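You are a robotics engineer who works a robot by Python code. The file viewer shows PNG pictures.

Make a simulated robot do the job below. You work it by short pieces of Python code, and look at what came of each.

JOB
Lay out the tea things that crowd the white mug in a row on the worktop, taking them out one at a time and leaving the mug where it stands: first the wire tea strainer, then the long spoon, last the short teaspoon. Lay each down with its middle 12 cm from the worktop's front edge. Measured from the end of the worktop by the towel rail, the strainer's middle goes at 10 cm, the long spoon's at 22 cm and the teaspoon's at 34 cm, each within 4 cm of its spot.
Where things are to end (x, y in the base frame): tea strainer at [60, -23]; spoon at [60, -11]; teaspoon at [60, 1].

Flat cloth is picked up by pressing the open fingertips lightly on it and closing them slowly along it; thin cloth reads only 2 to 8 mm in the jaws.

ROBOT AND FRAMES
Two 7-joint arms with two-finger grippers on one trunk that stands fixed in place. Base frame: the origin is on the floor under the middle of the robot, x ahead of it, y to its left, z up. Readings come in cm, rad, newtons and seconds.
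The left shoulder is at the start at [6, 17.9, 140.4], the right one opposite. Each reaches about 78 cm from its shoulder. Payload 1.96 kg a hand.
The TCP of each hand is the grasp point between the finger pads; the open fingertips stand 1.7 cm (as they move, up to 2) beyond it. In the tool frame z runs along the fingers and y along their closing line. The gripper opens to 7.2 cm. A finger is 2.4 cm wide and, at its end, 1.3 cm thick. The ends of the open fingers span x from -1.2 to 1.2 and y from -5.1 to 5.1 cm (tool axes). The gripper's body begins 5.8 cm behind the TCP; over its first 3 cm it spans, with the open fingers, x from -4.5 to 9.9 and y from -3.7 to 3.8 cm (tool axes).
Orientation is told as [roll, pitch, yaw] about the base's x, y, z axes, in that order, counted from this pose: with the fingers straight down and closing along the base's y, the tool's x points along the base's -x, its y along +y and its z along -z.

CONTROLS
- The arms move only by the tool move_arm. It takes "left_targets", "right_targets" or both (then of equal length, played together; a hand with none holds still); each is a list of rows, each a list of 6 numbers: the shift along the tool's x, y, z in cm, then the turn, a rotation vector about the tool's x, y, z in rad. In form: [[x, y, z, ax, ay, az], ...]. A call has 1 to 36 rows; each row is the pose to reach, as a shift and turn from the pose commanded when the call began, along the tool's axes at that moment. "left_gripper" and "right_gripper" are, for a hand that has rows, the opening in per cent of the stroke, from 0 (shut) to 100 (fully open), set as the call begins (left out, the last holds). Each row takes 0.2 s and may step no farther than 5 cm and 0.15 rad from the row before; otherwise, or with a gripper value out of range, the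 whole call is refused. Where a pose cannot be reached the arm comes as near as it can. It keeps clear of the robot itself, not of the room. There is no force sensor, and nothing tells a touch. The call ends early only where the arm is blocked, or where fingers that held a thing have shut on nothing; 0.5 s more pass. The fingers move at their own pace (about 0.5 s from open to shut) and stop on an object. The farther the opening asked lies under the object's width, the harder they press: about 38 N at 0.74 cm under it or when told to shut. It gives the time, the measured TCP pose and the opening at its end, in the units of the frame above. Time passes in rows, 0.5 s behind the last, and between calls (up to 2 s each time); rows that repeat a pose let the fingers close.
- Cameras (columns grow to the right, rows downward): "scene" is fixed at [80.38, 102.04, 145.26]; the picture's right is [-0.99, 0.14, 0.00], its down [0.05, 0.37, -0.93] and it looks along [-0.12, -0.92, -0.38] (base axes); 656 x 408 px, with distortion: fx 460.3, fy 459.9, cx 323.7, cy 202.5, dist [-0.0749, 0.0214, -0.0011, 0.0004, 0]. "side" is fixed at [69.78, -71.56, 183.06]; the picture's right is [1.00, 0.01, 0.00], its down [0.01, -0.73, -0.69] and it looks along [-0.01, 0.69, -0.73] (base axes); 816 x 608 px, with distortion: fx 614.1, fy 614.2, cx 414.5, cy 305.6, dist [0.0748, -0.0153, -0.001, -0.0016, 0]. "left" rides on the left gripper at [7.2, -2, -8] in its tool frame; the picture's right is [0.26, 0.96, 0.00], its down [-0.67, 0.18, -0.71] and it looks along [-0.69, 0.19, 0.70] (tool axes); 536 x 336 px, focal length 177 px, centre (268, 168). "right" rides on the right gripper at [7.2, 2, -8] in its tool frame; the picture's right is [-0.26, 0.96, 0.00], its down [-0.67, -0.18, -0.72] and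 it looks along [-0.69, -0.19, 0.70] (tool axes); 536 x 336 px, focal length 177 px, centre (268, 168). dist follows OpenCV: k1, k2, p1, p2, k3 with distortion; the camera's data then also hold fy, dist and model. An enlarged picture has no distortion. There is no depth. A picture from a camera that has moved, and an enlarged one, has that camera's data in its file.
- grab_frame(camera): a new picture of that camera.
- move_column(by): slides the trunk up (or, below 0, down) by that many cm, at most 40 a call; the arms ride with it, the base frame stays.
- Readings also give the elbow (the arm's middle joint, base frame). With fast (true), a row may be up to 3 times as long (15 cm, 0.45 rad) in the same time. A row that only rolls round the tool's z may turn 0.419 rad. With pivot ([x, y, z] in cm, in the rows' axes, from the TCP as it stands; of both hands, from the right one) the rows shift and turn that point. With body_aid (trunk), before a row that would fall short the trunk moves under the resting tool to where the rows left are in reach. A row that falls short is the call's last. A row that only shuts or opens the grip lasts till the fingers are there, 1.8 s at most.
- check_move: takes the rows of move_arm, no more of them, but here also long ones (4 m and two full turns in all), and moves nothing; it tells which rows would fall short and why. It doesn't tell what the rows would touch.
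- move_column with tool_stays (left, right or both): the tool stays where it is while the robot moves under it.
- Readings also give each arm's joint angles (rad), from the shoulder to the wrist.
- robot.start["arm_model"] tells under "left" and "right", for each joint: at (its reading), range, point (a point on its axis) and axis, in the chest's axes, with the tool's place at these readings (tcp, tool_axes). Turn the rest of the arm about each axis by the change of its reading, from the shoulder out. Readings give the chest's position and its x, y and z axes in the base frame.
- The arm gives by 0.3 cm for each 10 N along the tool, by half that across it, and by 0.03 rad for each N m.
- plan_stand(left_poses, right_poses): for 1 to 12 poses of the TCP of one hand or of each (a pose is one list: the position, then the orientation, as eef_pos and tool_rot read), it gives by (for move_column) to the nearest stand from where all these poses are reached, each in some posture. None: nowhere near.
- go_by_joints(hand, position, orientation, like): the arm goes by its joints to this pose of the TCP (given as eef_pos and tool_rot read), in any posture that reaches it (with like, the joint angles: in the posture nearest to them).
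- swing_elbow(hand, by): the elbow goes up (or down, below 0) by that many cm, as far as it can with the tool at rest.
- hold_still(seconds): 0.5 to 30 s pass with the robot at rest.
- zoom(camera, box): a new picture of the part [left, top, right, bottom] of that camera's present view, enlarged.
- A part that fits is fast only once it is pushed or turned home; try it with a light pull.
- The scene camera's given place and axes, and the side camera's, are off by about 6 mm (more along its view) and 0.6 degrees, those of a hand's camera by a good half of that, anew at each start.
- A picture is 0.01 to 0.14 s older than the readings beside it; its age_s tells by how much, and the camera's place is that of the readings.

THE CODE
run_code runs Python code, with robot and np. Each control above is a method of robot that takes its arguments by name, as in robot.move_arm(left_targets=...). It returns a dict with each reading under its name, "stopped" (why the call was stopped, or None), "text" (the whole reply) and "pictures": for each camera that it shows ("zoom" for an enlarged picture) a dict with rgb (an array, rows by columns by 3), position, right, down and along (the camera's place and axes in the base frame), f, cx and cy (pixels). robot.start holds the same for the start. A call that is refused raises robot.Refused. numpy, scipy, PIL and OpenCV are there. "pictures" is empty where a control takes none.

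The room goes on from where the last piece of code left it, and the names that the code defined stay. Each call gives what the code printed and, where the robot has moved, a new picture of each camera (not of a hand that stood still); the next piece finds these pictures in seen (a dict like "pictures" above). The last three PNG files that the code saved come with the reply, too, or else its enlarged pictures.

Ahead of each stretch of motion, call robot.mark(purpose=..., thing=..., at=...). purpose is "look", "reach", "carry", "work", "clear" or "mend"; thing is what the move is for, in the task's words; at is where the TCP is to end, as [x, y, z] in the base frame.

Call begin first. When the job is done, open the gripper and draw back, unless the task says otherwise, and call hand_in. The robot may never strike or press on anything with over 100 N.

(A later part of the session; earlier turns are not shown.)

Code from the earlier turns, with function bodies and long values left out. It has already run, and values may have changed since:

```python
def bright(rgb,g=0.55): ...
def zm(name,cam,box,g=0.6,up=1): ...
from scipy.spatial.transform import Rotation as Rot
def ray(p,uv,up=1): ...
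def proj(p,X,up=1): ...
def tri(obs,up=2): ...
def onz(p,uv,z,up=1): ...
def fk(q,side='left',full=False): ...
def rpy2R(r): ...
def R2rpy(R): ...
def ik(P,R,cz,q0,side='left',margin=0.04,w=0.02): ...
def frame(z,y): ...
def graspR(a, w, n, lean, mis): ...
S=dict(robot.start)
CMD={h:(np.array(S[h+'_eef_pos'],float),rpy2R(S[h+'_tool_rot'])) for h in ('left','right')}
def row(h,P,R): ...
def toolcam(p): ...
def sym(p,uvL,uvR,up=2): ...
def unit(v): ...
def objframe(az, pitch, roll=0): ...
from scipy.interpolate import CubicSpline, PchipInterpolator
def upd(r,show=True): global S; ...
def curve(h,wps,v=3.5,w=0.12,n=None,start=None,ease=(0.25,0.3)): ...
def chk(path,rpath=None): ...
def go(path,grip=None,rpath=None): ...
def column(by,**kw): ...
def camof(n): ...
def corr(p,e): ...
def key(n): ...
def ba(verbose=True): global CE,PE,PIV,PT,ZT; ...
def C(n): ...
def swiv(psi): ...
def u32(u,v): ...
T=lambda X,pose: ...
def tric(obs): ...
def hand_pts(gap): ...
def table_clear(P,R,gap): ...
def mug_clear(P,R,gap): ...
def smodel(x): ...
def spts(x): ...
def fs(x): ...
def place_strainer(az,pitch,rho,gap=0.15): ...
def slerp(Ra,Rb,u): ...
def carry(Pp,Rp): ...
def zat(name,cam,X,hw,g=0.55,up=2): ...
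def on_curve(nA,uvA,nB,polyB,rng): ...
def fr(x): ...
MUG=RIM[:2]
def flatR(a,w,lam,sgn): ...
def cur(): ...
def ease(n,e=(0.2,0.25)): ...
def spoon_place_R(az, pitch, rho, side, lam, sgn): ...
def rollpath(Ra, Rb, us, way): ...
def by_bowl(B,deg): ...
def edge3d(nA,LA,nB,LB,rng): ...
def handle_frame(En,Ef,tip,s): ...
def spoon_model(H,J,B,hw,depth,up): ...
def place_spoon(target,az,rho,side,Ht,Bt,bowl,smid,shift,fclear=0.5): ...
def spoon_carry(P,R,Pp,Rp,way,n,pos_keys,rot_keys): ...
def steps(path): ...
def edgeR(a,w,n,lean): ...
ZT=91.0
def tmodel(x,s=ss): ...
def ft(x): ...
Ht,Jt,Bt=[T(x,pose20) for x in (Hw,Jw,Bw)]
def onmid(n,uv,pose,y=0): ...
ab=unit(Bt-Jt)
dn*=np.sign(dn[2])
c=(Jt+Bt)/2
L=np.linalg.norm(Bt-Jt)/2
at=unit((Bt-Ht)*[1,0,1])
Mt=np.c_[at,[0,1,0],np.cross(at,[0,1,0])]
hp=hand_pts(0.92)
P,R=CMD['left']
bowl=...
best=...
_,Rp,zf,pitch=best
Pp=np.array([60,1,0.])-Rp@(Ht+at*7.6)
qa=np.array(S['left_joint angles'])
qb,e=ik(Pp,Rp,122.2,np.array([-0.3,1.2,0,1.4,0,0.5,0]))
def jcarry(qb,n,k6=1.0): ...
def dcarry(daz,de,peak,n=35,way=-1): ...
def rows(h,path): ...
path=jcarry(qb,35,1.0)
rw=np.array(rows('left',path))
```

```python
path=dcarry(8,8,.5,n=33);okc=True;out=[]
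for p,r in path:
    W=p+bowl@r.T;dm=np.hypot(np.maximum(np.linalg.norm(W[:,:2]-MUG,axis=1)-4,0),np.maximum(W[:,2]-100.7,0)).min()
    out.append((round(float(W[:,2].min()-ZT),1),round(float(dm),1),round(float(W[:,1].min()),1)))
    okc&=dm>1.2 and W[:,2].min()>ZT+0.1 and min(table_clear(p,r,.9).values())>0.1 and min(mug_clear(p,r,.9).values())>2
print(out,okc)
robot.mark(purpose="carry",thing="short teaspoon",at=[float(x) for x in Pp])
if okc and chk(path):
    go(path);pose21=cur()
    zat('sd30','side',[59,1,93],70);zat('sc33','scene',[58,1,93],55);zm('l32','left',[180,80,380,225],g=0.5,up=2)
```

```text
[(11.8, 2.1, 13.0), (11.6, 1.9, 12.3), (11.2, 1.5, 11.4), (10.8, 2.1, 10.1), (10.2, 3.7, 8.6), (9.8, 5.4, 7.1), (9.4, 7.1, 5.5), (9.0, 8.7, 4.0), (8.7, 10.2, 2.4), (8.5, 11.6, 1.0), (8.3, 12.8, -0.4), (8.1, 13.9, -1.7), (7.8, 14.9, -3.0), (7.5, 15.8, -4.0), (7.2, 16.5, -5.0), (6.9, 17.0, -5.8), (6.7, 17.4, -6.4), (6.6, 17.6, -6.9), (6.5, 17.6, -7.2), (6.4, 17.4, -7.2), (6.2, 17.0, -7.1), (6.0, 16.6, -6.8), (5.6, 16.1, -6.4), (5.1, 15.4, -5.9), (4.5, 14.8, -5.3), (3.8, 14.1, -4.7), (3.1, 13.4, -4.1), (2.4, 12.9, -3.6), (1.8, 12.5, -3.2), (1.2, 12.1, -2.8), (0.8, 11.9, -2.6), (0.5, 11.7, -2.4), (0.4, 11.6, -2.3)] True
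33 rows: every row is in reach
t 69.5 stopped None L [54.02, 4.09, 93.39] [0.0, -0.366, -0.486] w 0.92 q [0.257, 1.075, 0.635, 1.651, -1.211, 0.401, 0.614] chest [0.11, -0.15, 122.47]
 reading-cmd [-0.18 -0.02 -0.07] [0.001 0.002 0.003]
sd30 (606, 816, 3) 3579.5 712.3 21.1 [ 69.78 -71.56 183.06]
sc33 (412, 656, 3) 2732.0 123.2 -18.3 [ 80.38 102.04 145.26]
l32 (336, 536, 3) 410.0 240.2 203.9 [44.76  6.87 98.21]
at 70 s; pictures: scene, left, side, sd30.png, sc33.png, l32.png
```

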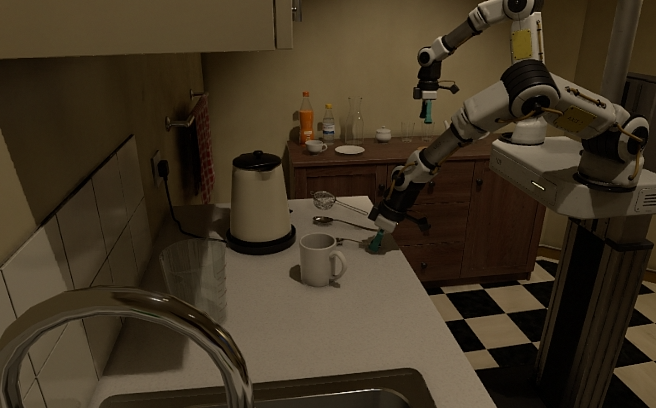

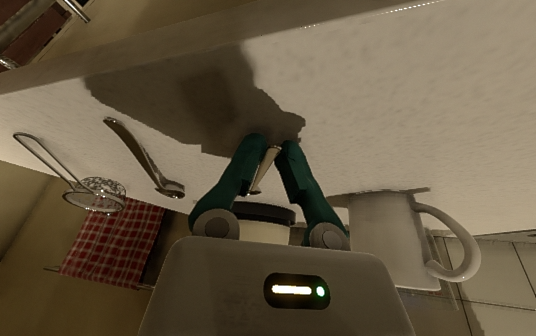

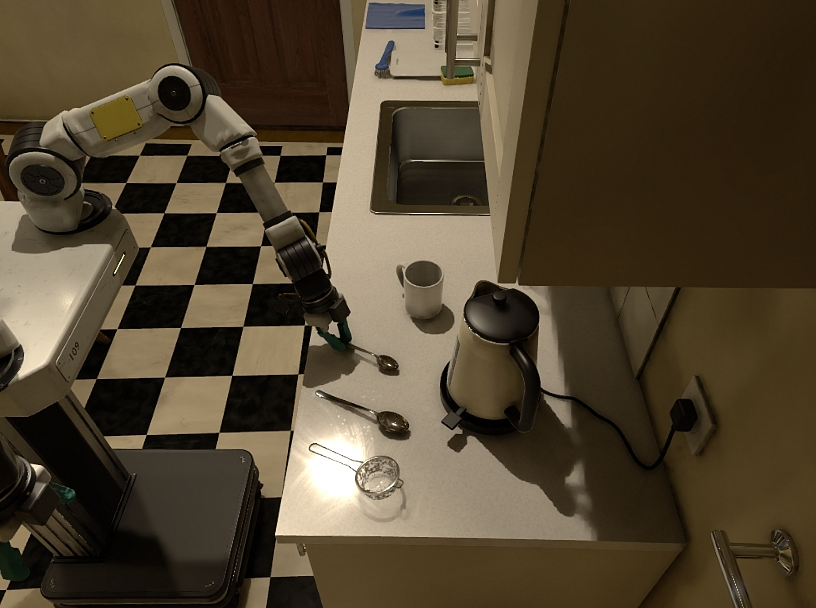

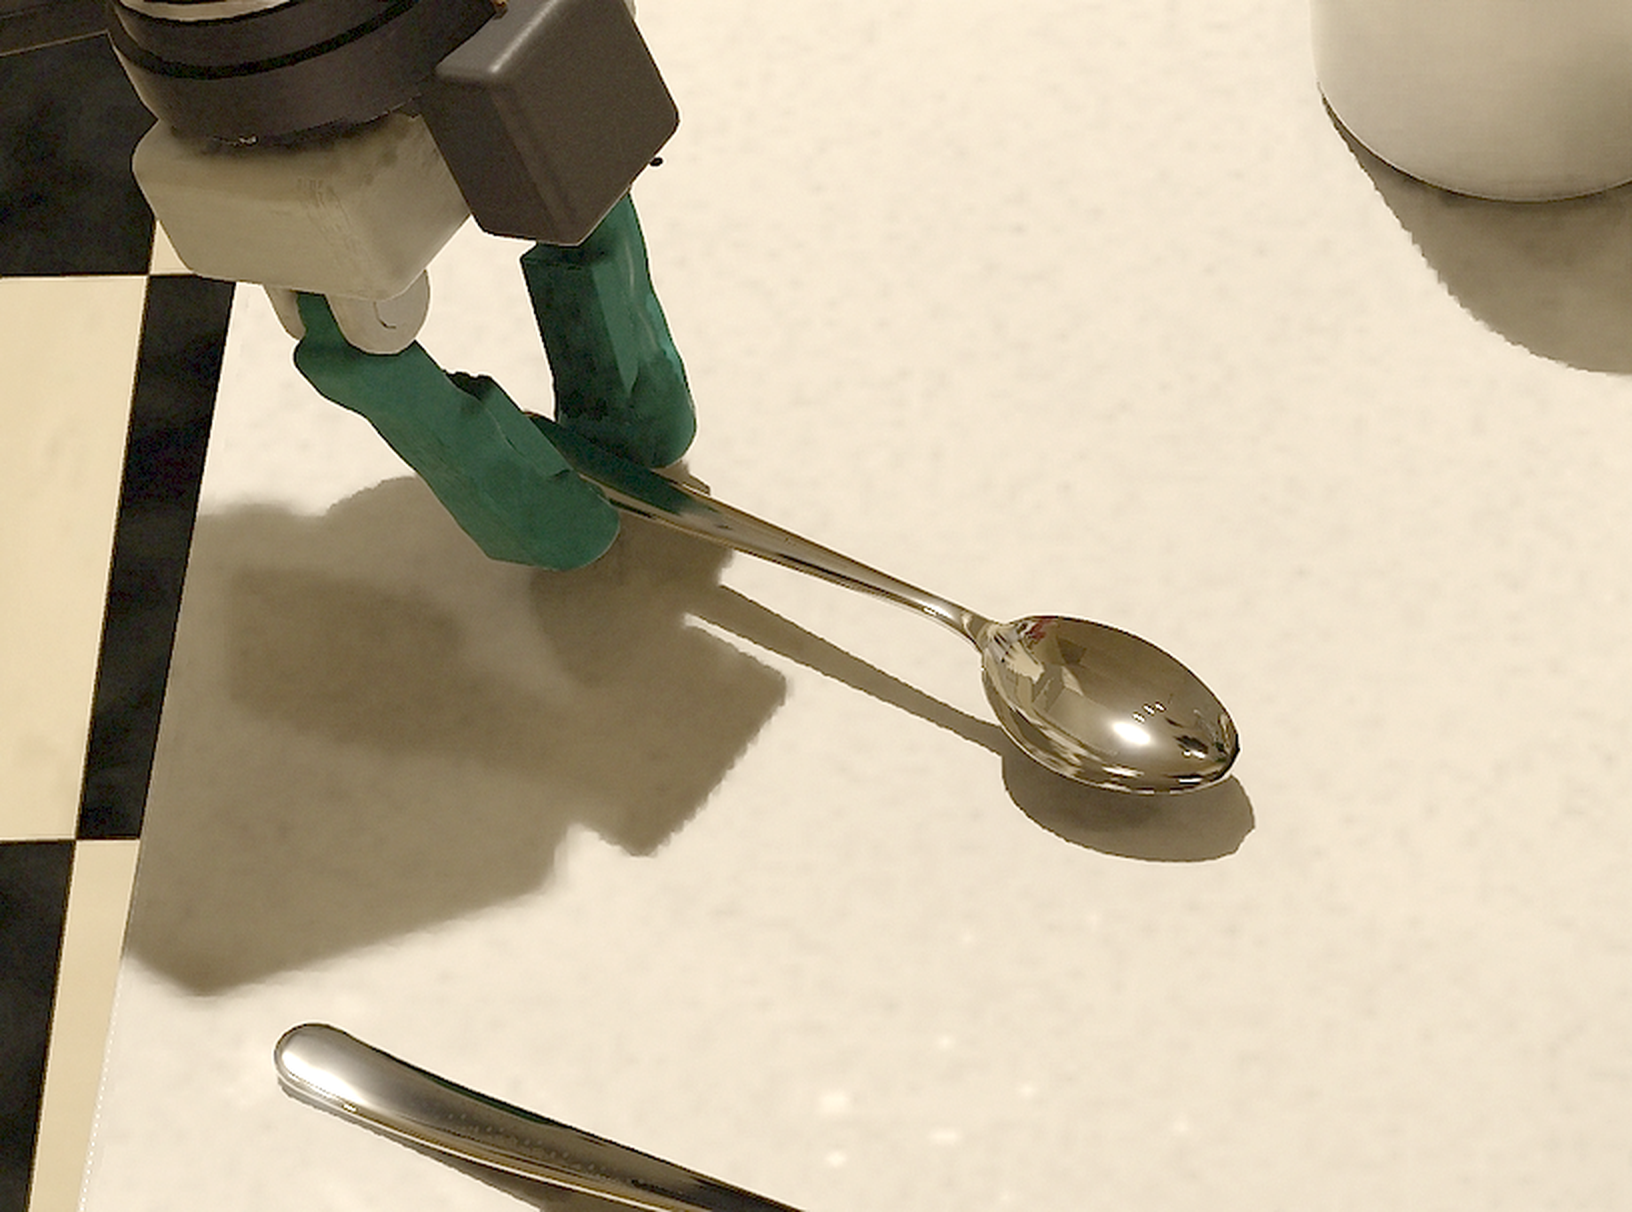

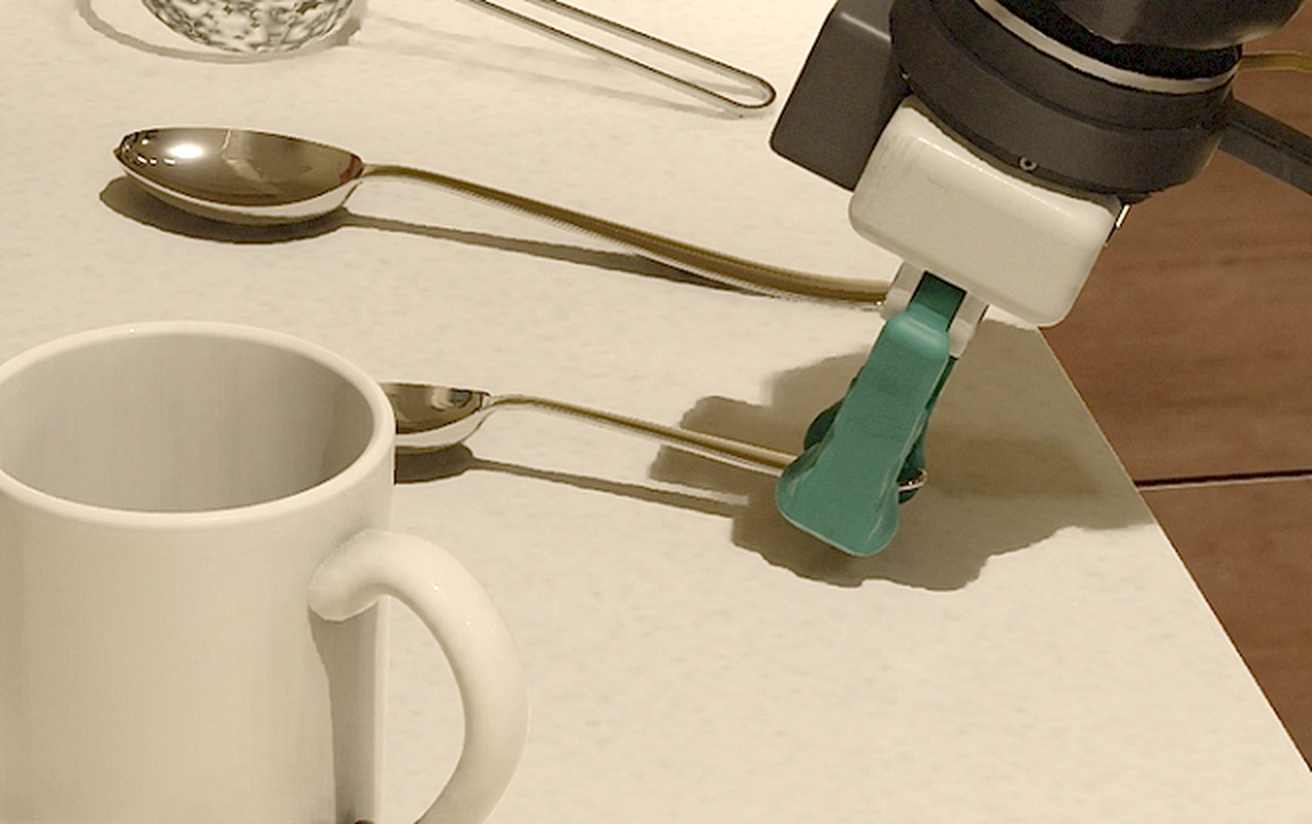

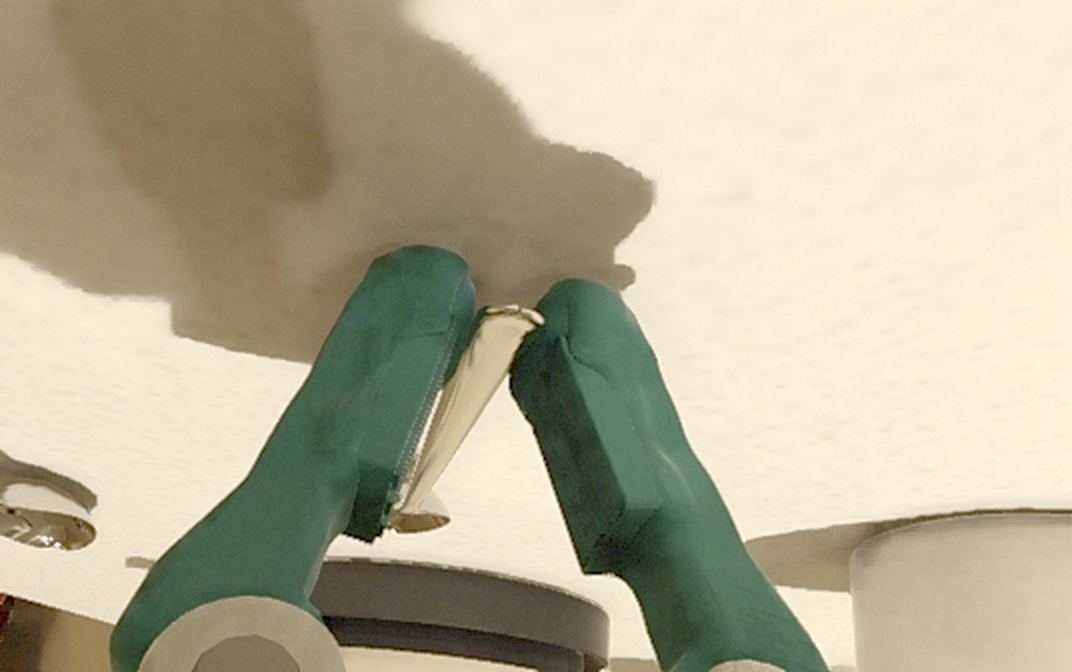

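```python
P,R=CMD['left']; print(P,R)
print(table_clear(P,R,0.92), table_clear(P,R,2.6))
print(S['text'])
```

```text
[54.20231798  4.10533361 93.4612871 ] [[-8.23696326e-01  4.69471563e-01  3.17994991e-01]
 [ 4.37967105e-01  8.82947593e-01 -1.69080936e-01]
 [-3.60151603e-01  2.77555756e-17 -9.32893790e-01]]
{'palm': 7.0, 'box': 8.7, 'flange': 9.0, 'wrist': 13.0, 'cam': 6.9, 'f-': 0.3, 'f+': 0.3} {'palm': 7.0, 'box': 8.7, 'flange': 9.0, 'wrist': 13.0, 'cam': 6.9, 'f-': 0.2, 'f+': 0.2}
t: 69.5
left_eef_pos: [54.02, 4.09, 93.39]
left_tool_rot: [0.0, -0.366, -0.486]
left_gripper_width: 0.92
left_joint angles: [0.257, 1.075, 0.635, 1.651, -1.211, 0.401, 0.614]
left_elbow: [30.58, 22.09, 133.08]
right_eef_pos: [26.67, -42.01, 114.65]
right_tool_rot: [0.002, -0.001, -0.154]
right_gripper_width: 7.17
right_joint angles: [0.717, 0.04, -0.15, 2.169, 0.01, 0.932, -0.721]
right_elbow: [9.26, -21.24, 149.19]
left joints allow a turn about the tool's z of: [3.665, -4.189]
trunk travel left (down, up): [-76.9, 22.1]
chest position: [0.11, -0.15, 122.47]
chest axes: [[1.0, 0.0, -0.0017], [0.0, 1.0, 0.0006], [0.0017, -0.0006, 1.0]]
at 70 s; pictures: none, as the robot has not moved
```

```python
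robot.mark(purpose="clear", thing="short teaspoon", at=[44,10,110])
P,R=CMD['left']
r=go([(P-np.array([0,0,0.05]),R)],38)
print(S['left_eef_pos'],S['left_gripper_width'])
zat('sd31','side',[58,2,92],70)
zat('sc34','scene',[58,2,92],60)
zm('l33','left',[134,60,402,228],0.55,2)
```

```text
t 70.5 stopped None L [54.19, 4.3, 93.39] [-0.002, -0.364, -0.485] w 2.76 q [0.258, 1.077, 0.639, 1.649, -1.208, 0.405, 0.611] chest [0.1, -0.15, 122.47]
 reading-cmd [-0.01  0.19 -0.02] [0.    0.005 0.003]
[54.19, 4.3, 93.39] 2.76
sd31 (606, 816, 3) 3582.2 741.8 26.6 [ 69.78 -71.56 183.06]
sc34 (412, 656, 3) 2503.6 140.3 -29.5 [ 80.38 102.04 145.26]
l33 (336, 536, 3) 353.8 268.0 216.0 [44.78  6.92 98.23]
at 71 s; pictures: scene, left, side, sd31.png, sc34.png, l33.png
```

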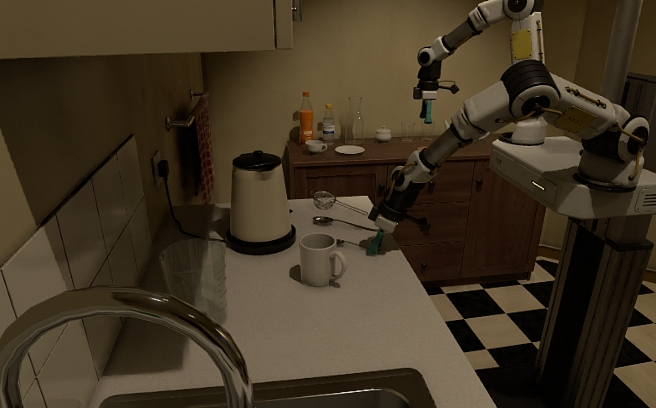

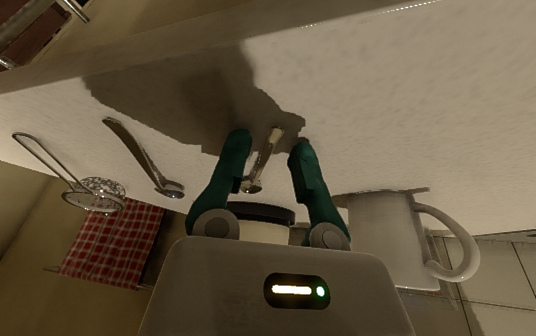

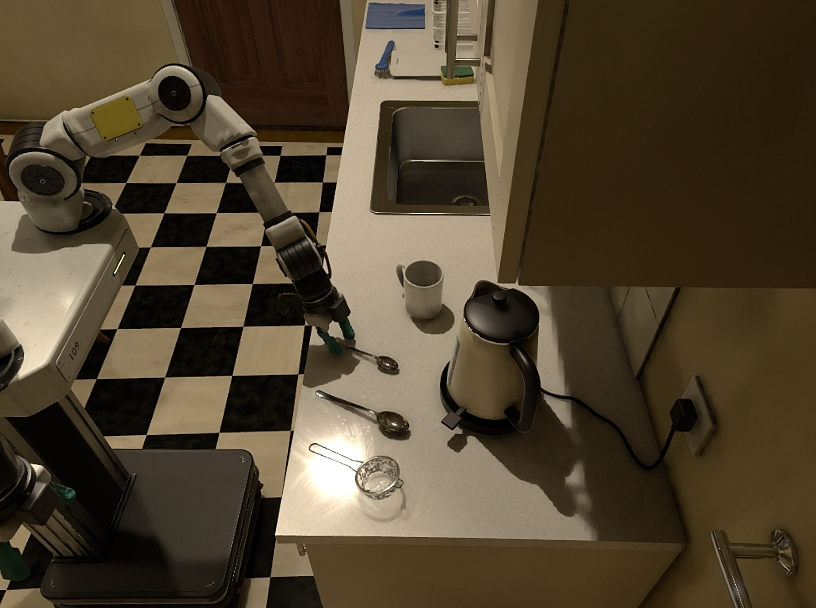

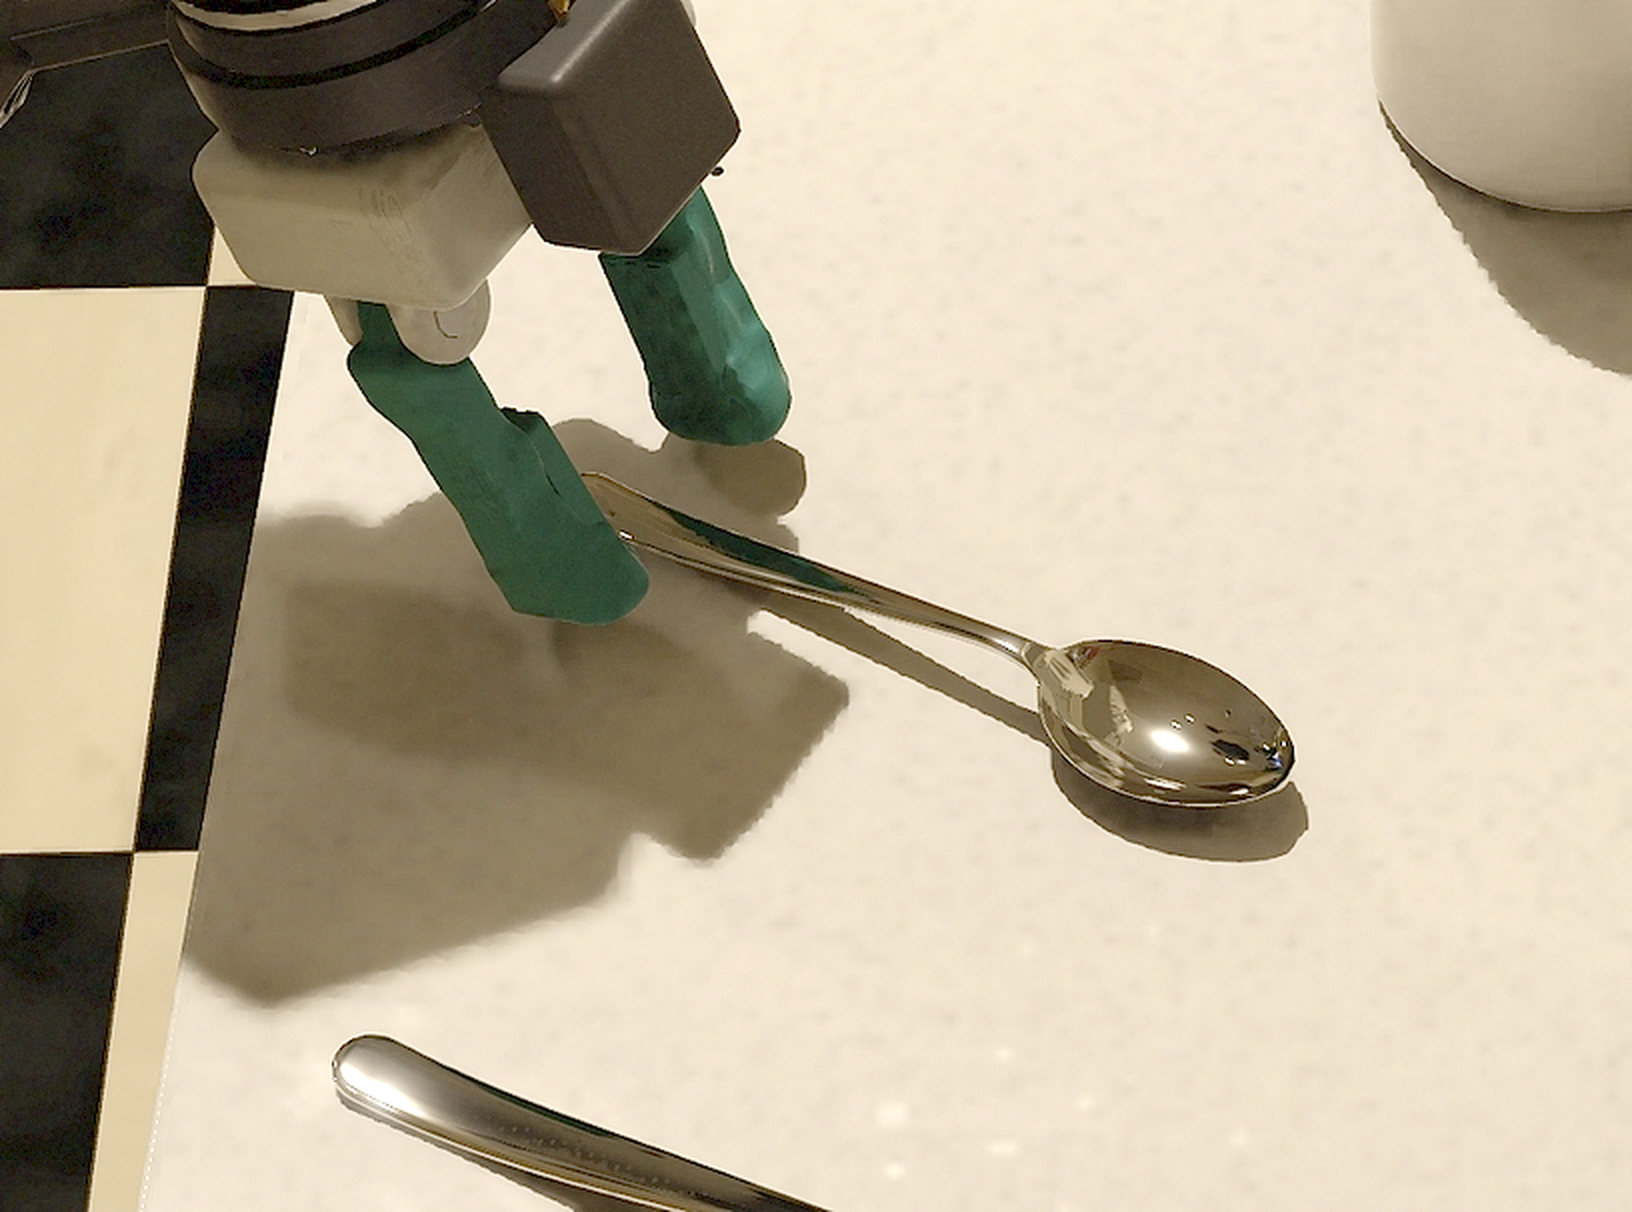

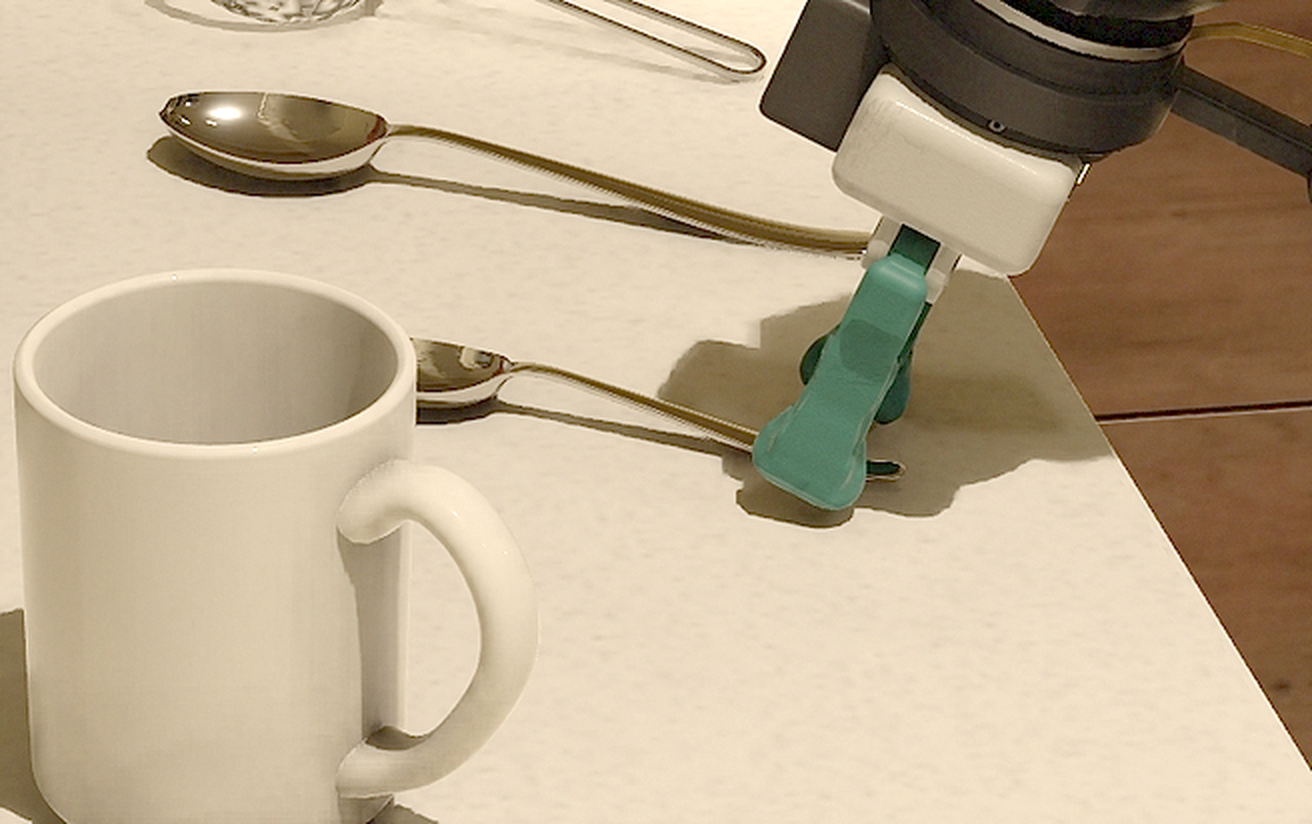

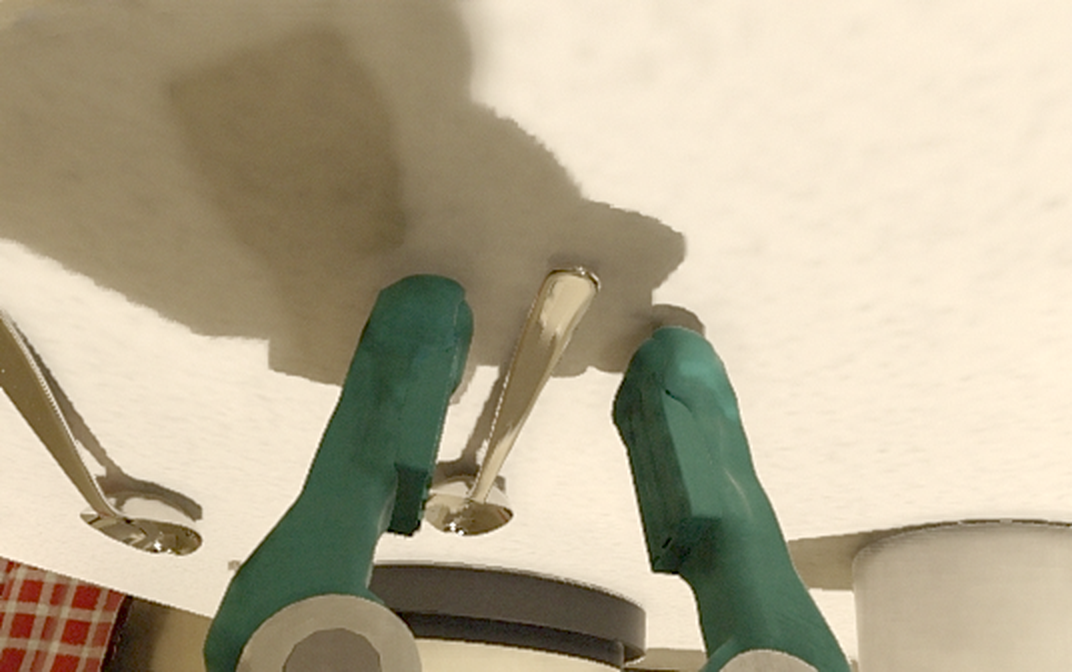

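```python
P,R=CMD['left']
path=curve('left',[(P+np.array([-0.5,0.25,4.5]),R),(np.array([44,10,110.]),R)],v=3.5)
print(len(path),[np.round(p,1) for p,_ in path])
print(chk(path))
robot.mark(purpose="clear", thing="short teaspoon", at=[44,10,110])
r=go(path,100)
zat('sd32','side',[60,-9,92],150)
zat('sc35','scene',[62,-5,94],75)
```

```text
9 [array([54.2,  4.1, 94.5]), array([53.9,  4.3, 96.7]), array([53.2,  4.6, 99.7]), array([ 52. ,   5.3, 102.5]), array([ 50.2,   6.3, 105. ]), array([ 48.2,   7.5, 107.1]), array([ 46.1,   8.7, 108.7]), array([ 44.7,   9.6, 109.6]), array([ 44.,  10., 110.])]
9 rows: every row is in reach
True
t 72.9 stopped None L [43.89, 10.01, 109.92] [0.001, -0.367, -0.488] w 7.17 q [0.993, 0.504, 1.262, 2.213, -0.787, 0.517, 0.304] chest [0.19, -0.16, 122.33]
 reading-cmd [-0.11  0.01 -0.08] [0.001 0.001 0.001]
sd32 (606, 816, 3) 1680.5 543.7 42.5 [ 69.78 -71.56 183.06]
sc35 (412, 656, 3) 2003.7 265.2 98.1 [ 80.38 102.04 145.26]
at 73 s; pictures: scene, left, side, sd32.png, sc35.png
```

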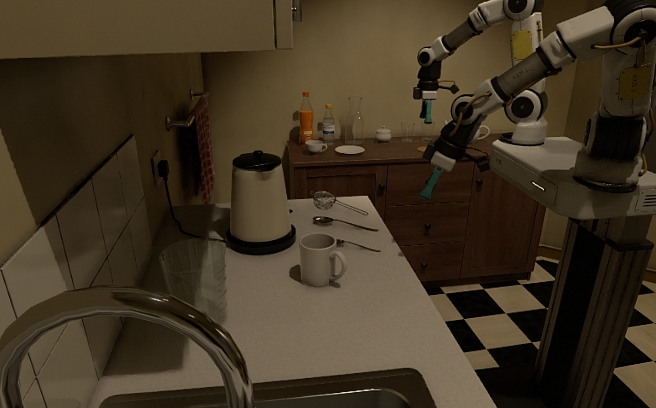

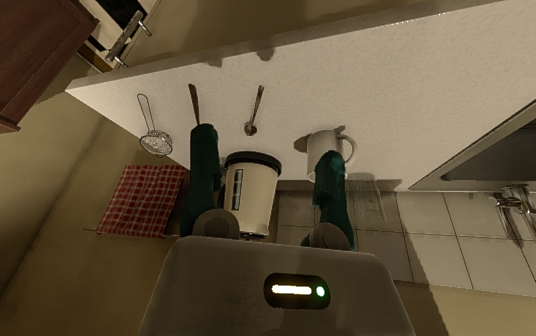

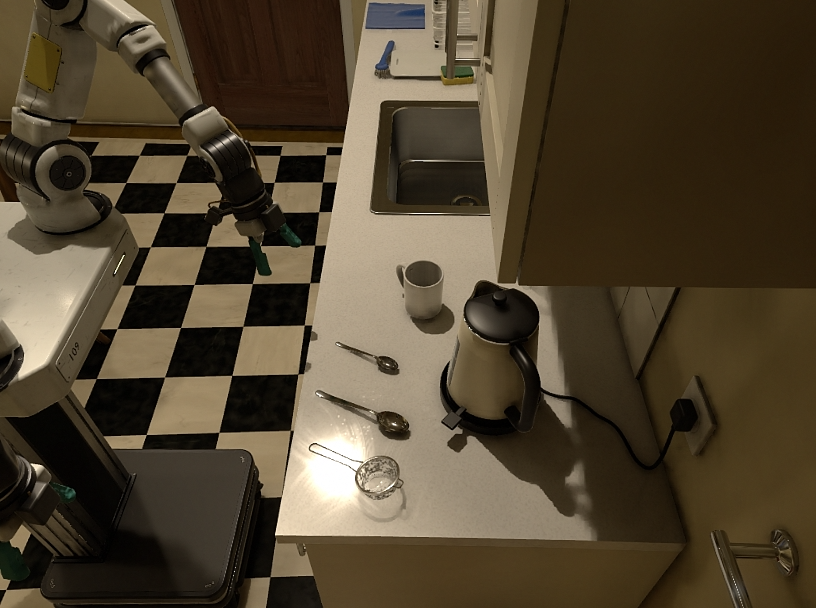

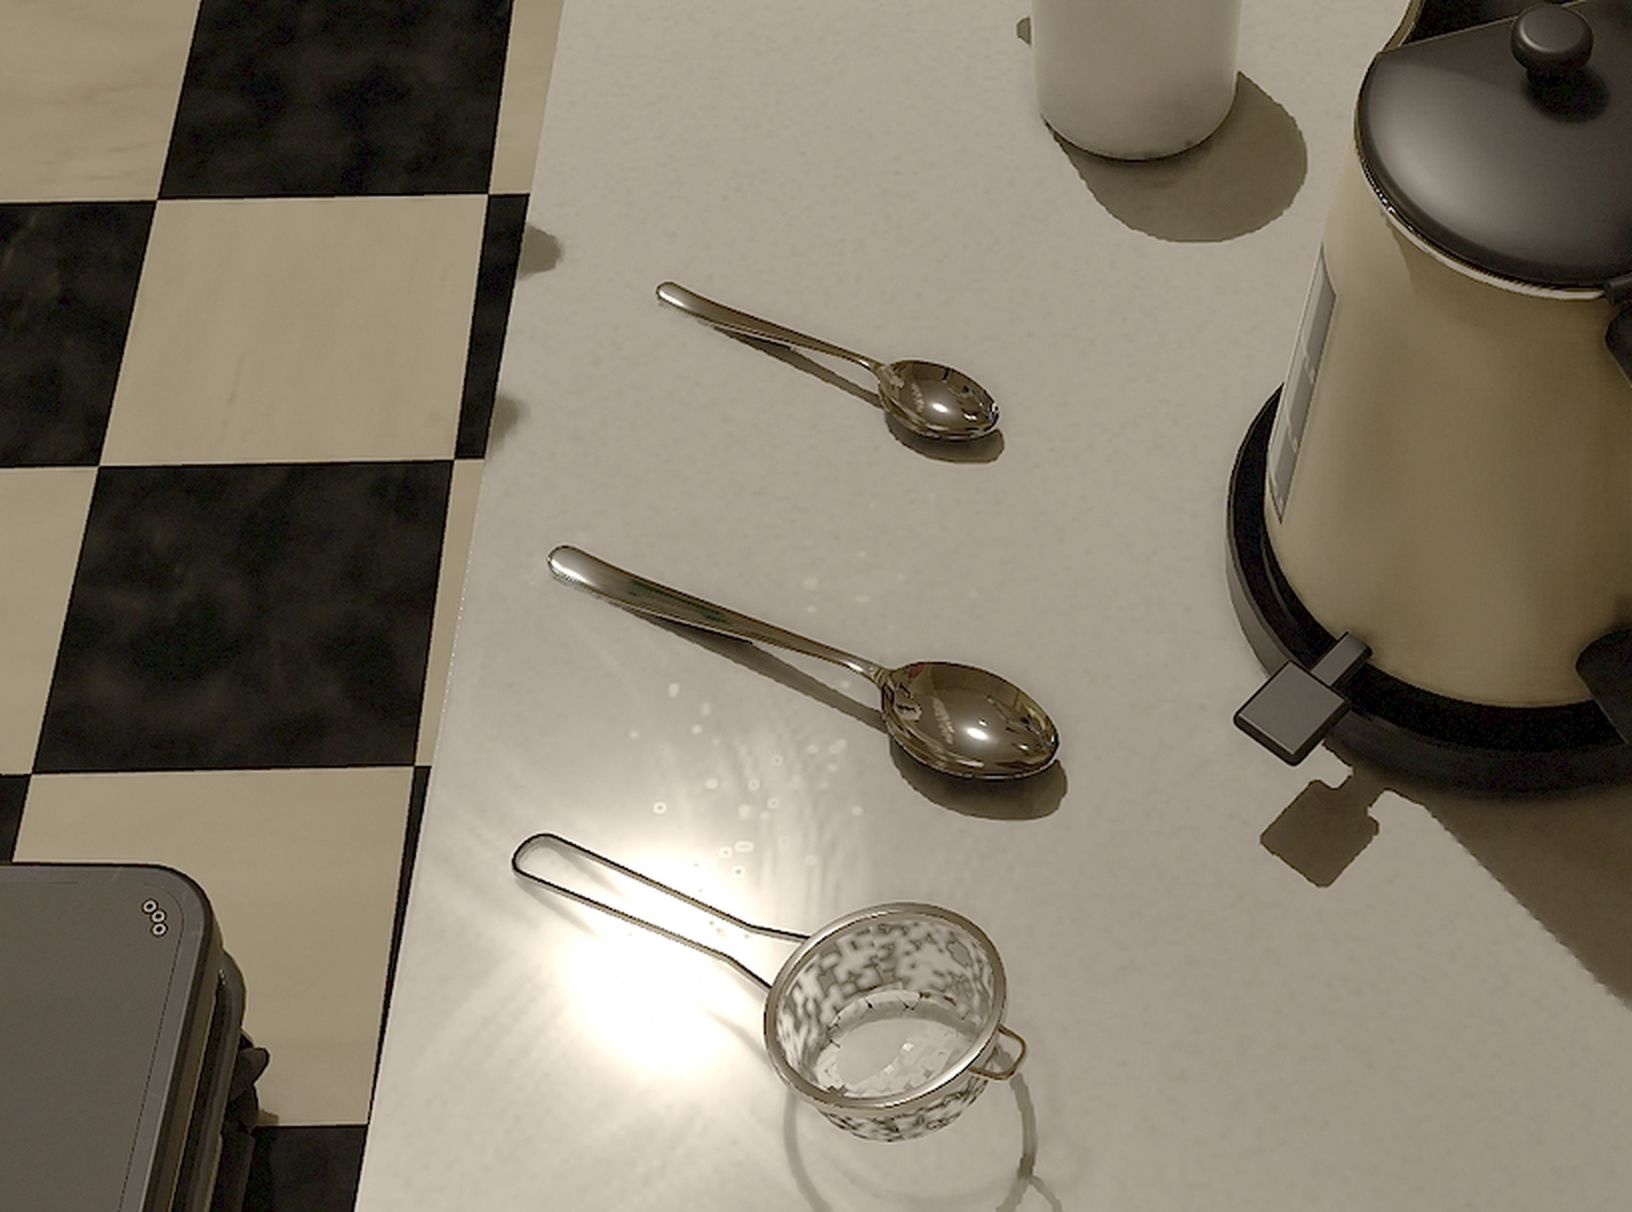

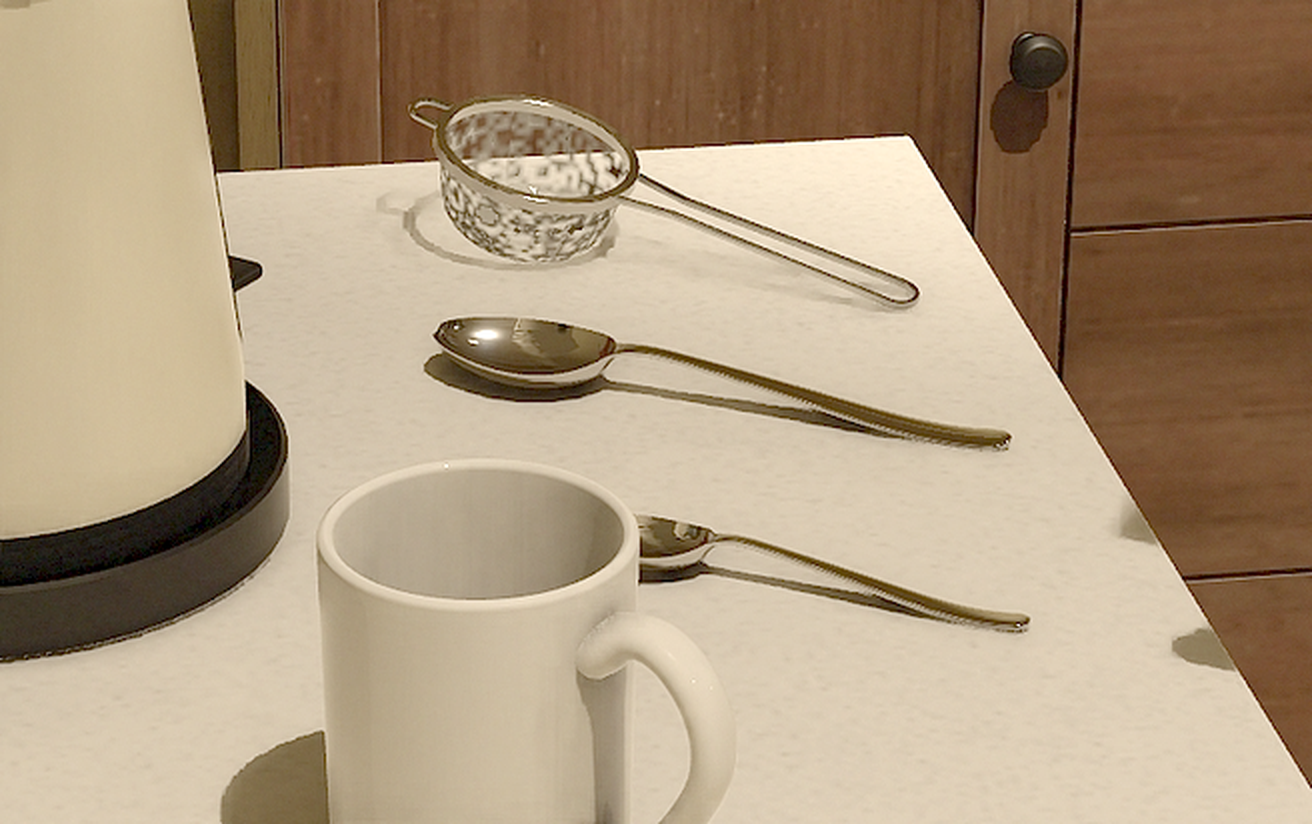

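```python
c=C('sd32')
def T(d):
    x=tric(d)
    return np.array(x[0] if isinstance(x,tuple) else x,float)
st_h=T({'sd32':(519,848),'sc35':(914,299)}); st_t=T({'sd32':(1023,1062),'sc35':(413,104)})
sp_h=T({'sd32':(548,556),'sc35':(1011,440)}); sp_t=T({'sd32':(1056,754),'sc35':(436,326)})
ts_h=T({'sd32':(657,289),'sc35':(1028,623)}); ts_t=np.array(onz(c,(997,422),92.2,2))
for n,a,b,g in (('strainer',st_h,st_t,(60,-23)),('spoon',sp_h,sp_t,(60,-11)),('teaspoon',ts_h,ts_t,(60,1))):
    m=(a+b)/2; print(n,np.round(a,1),np.round(b,1),'middle',np.round(m,1),'off',round(float(np.linalg.norm(m[:2]-g)),1))
print('mug rim centre',np.round(onz(C('sc35'),(479,533),100.6,2),2))
from PIL import Image
a=robot.start['pictures']['side']['rgb']; b=robot.grab_frame(camera='side')['pictures']['side']['rgb']
im=np.hstack([a[220:550,270:730],b[220:550,270:730]]).astype(float)/255
Image.fromarray((im**0.6*255).astype('uint8')).resize((1840,660),Image.LANCZOS).save('cmp.png')
```

```text
strainer [ 51.1 -17.8  91.3] [ 67.  -26.9  95.7] middle [ 59.1 -22.4  93.5] off 1.1
spoon [50.6 -6.8 91.3] [ 67.7 -14.9  92.6] middle [ 59.1 -10.9  91.9] off 0.9
teaspoon [53.   4.8 91.2] [65.3 -1.6 92.2] middle [59.2  1.6 91.7] off 1.0
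mug rim centre [ 69.94  15.28 100.6 ]
at 73 s; pictures: cmp.png
```

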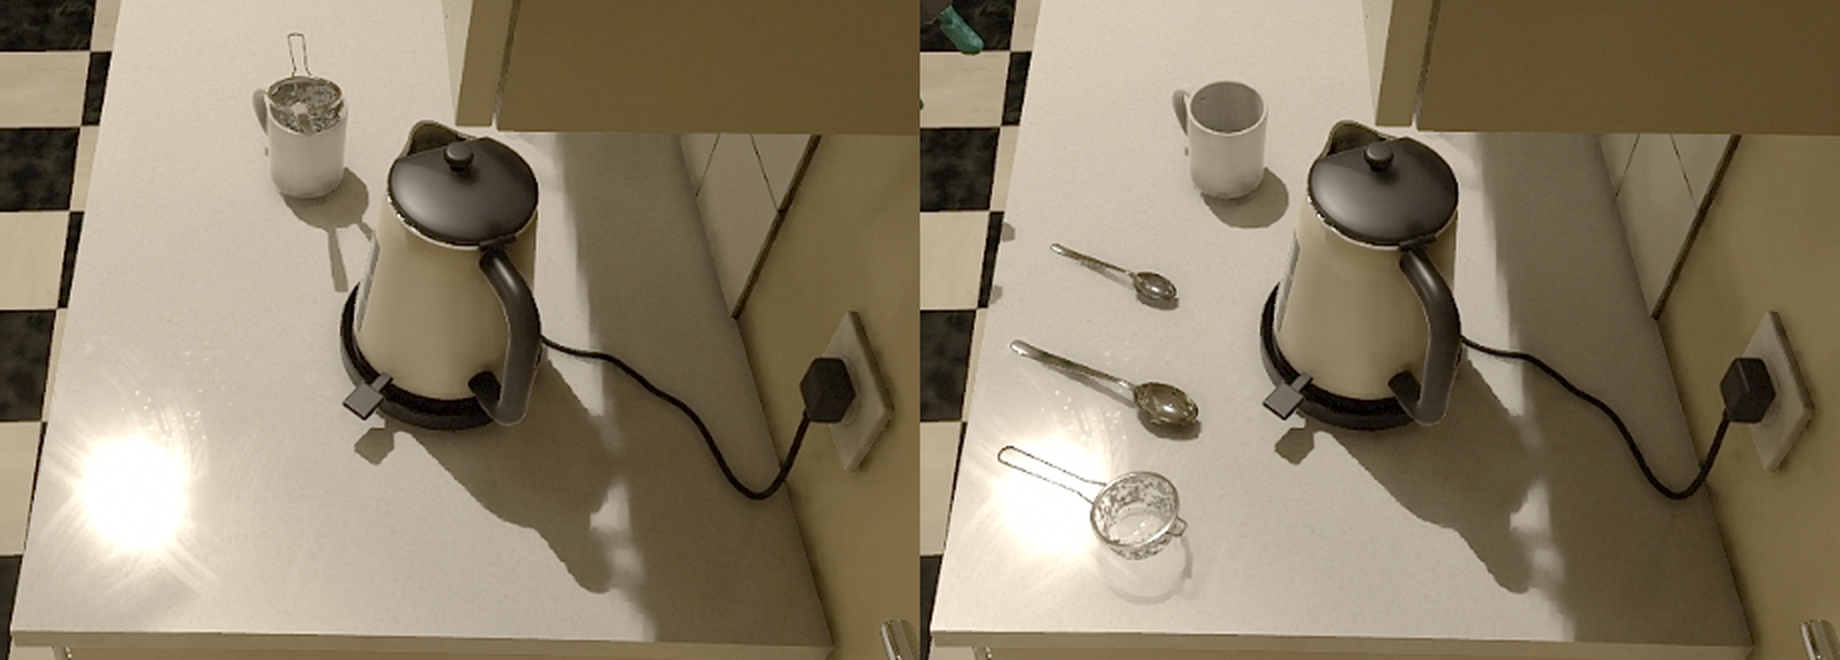

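Request:
hand_in()

```text
Handed in.
```

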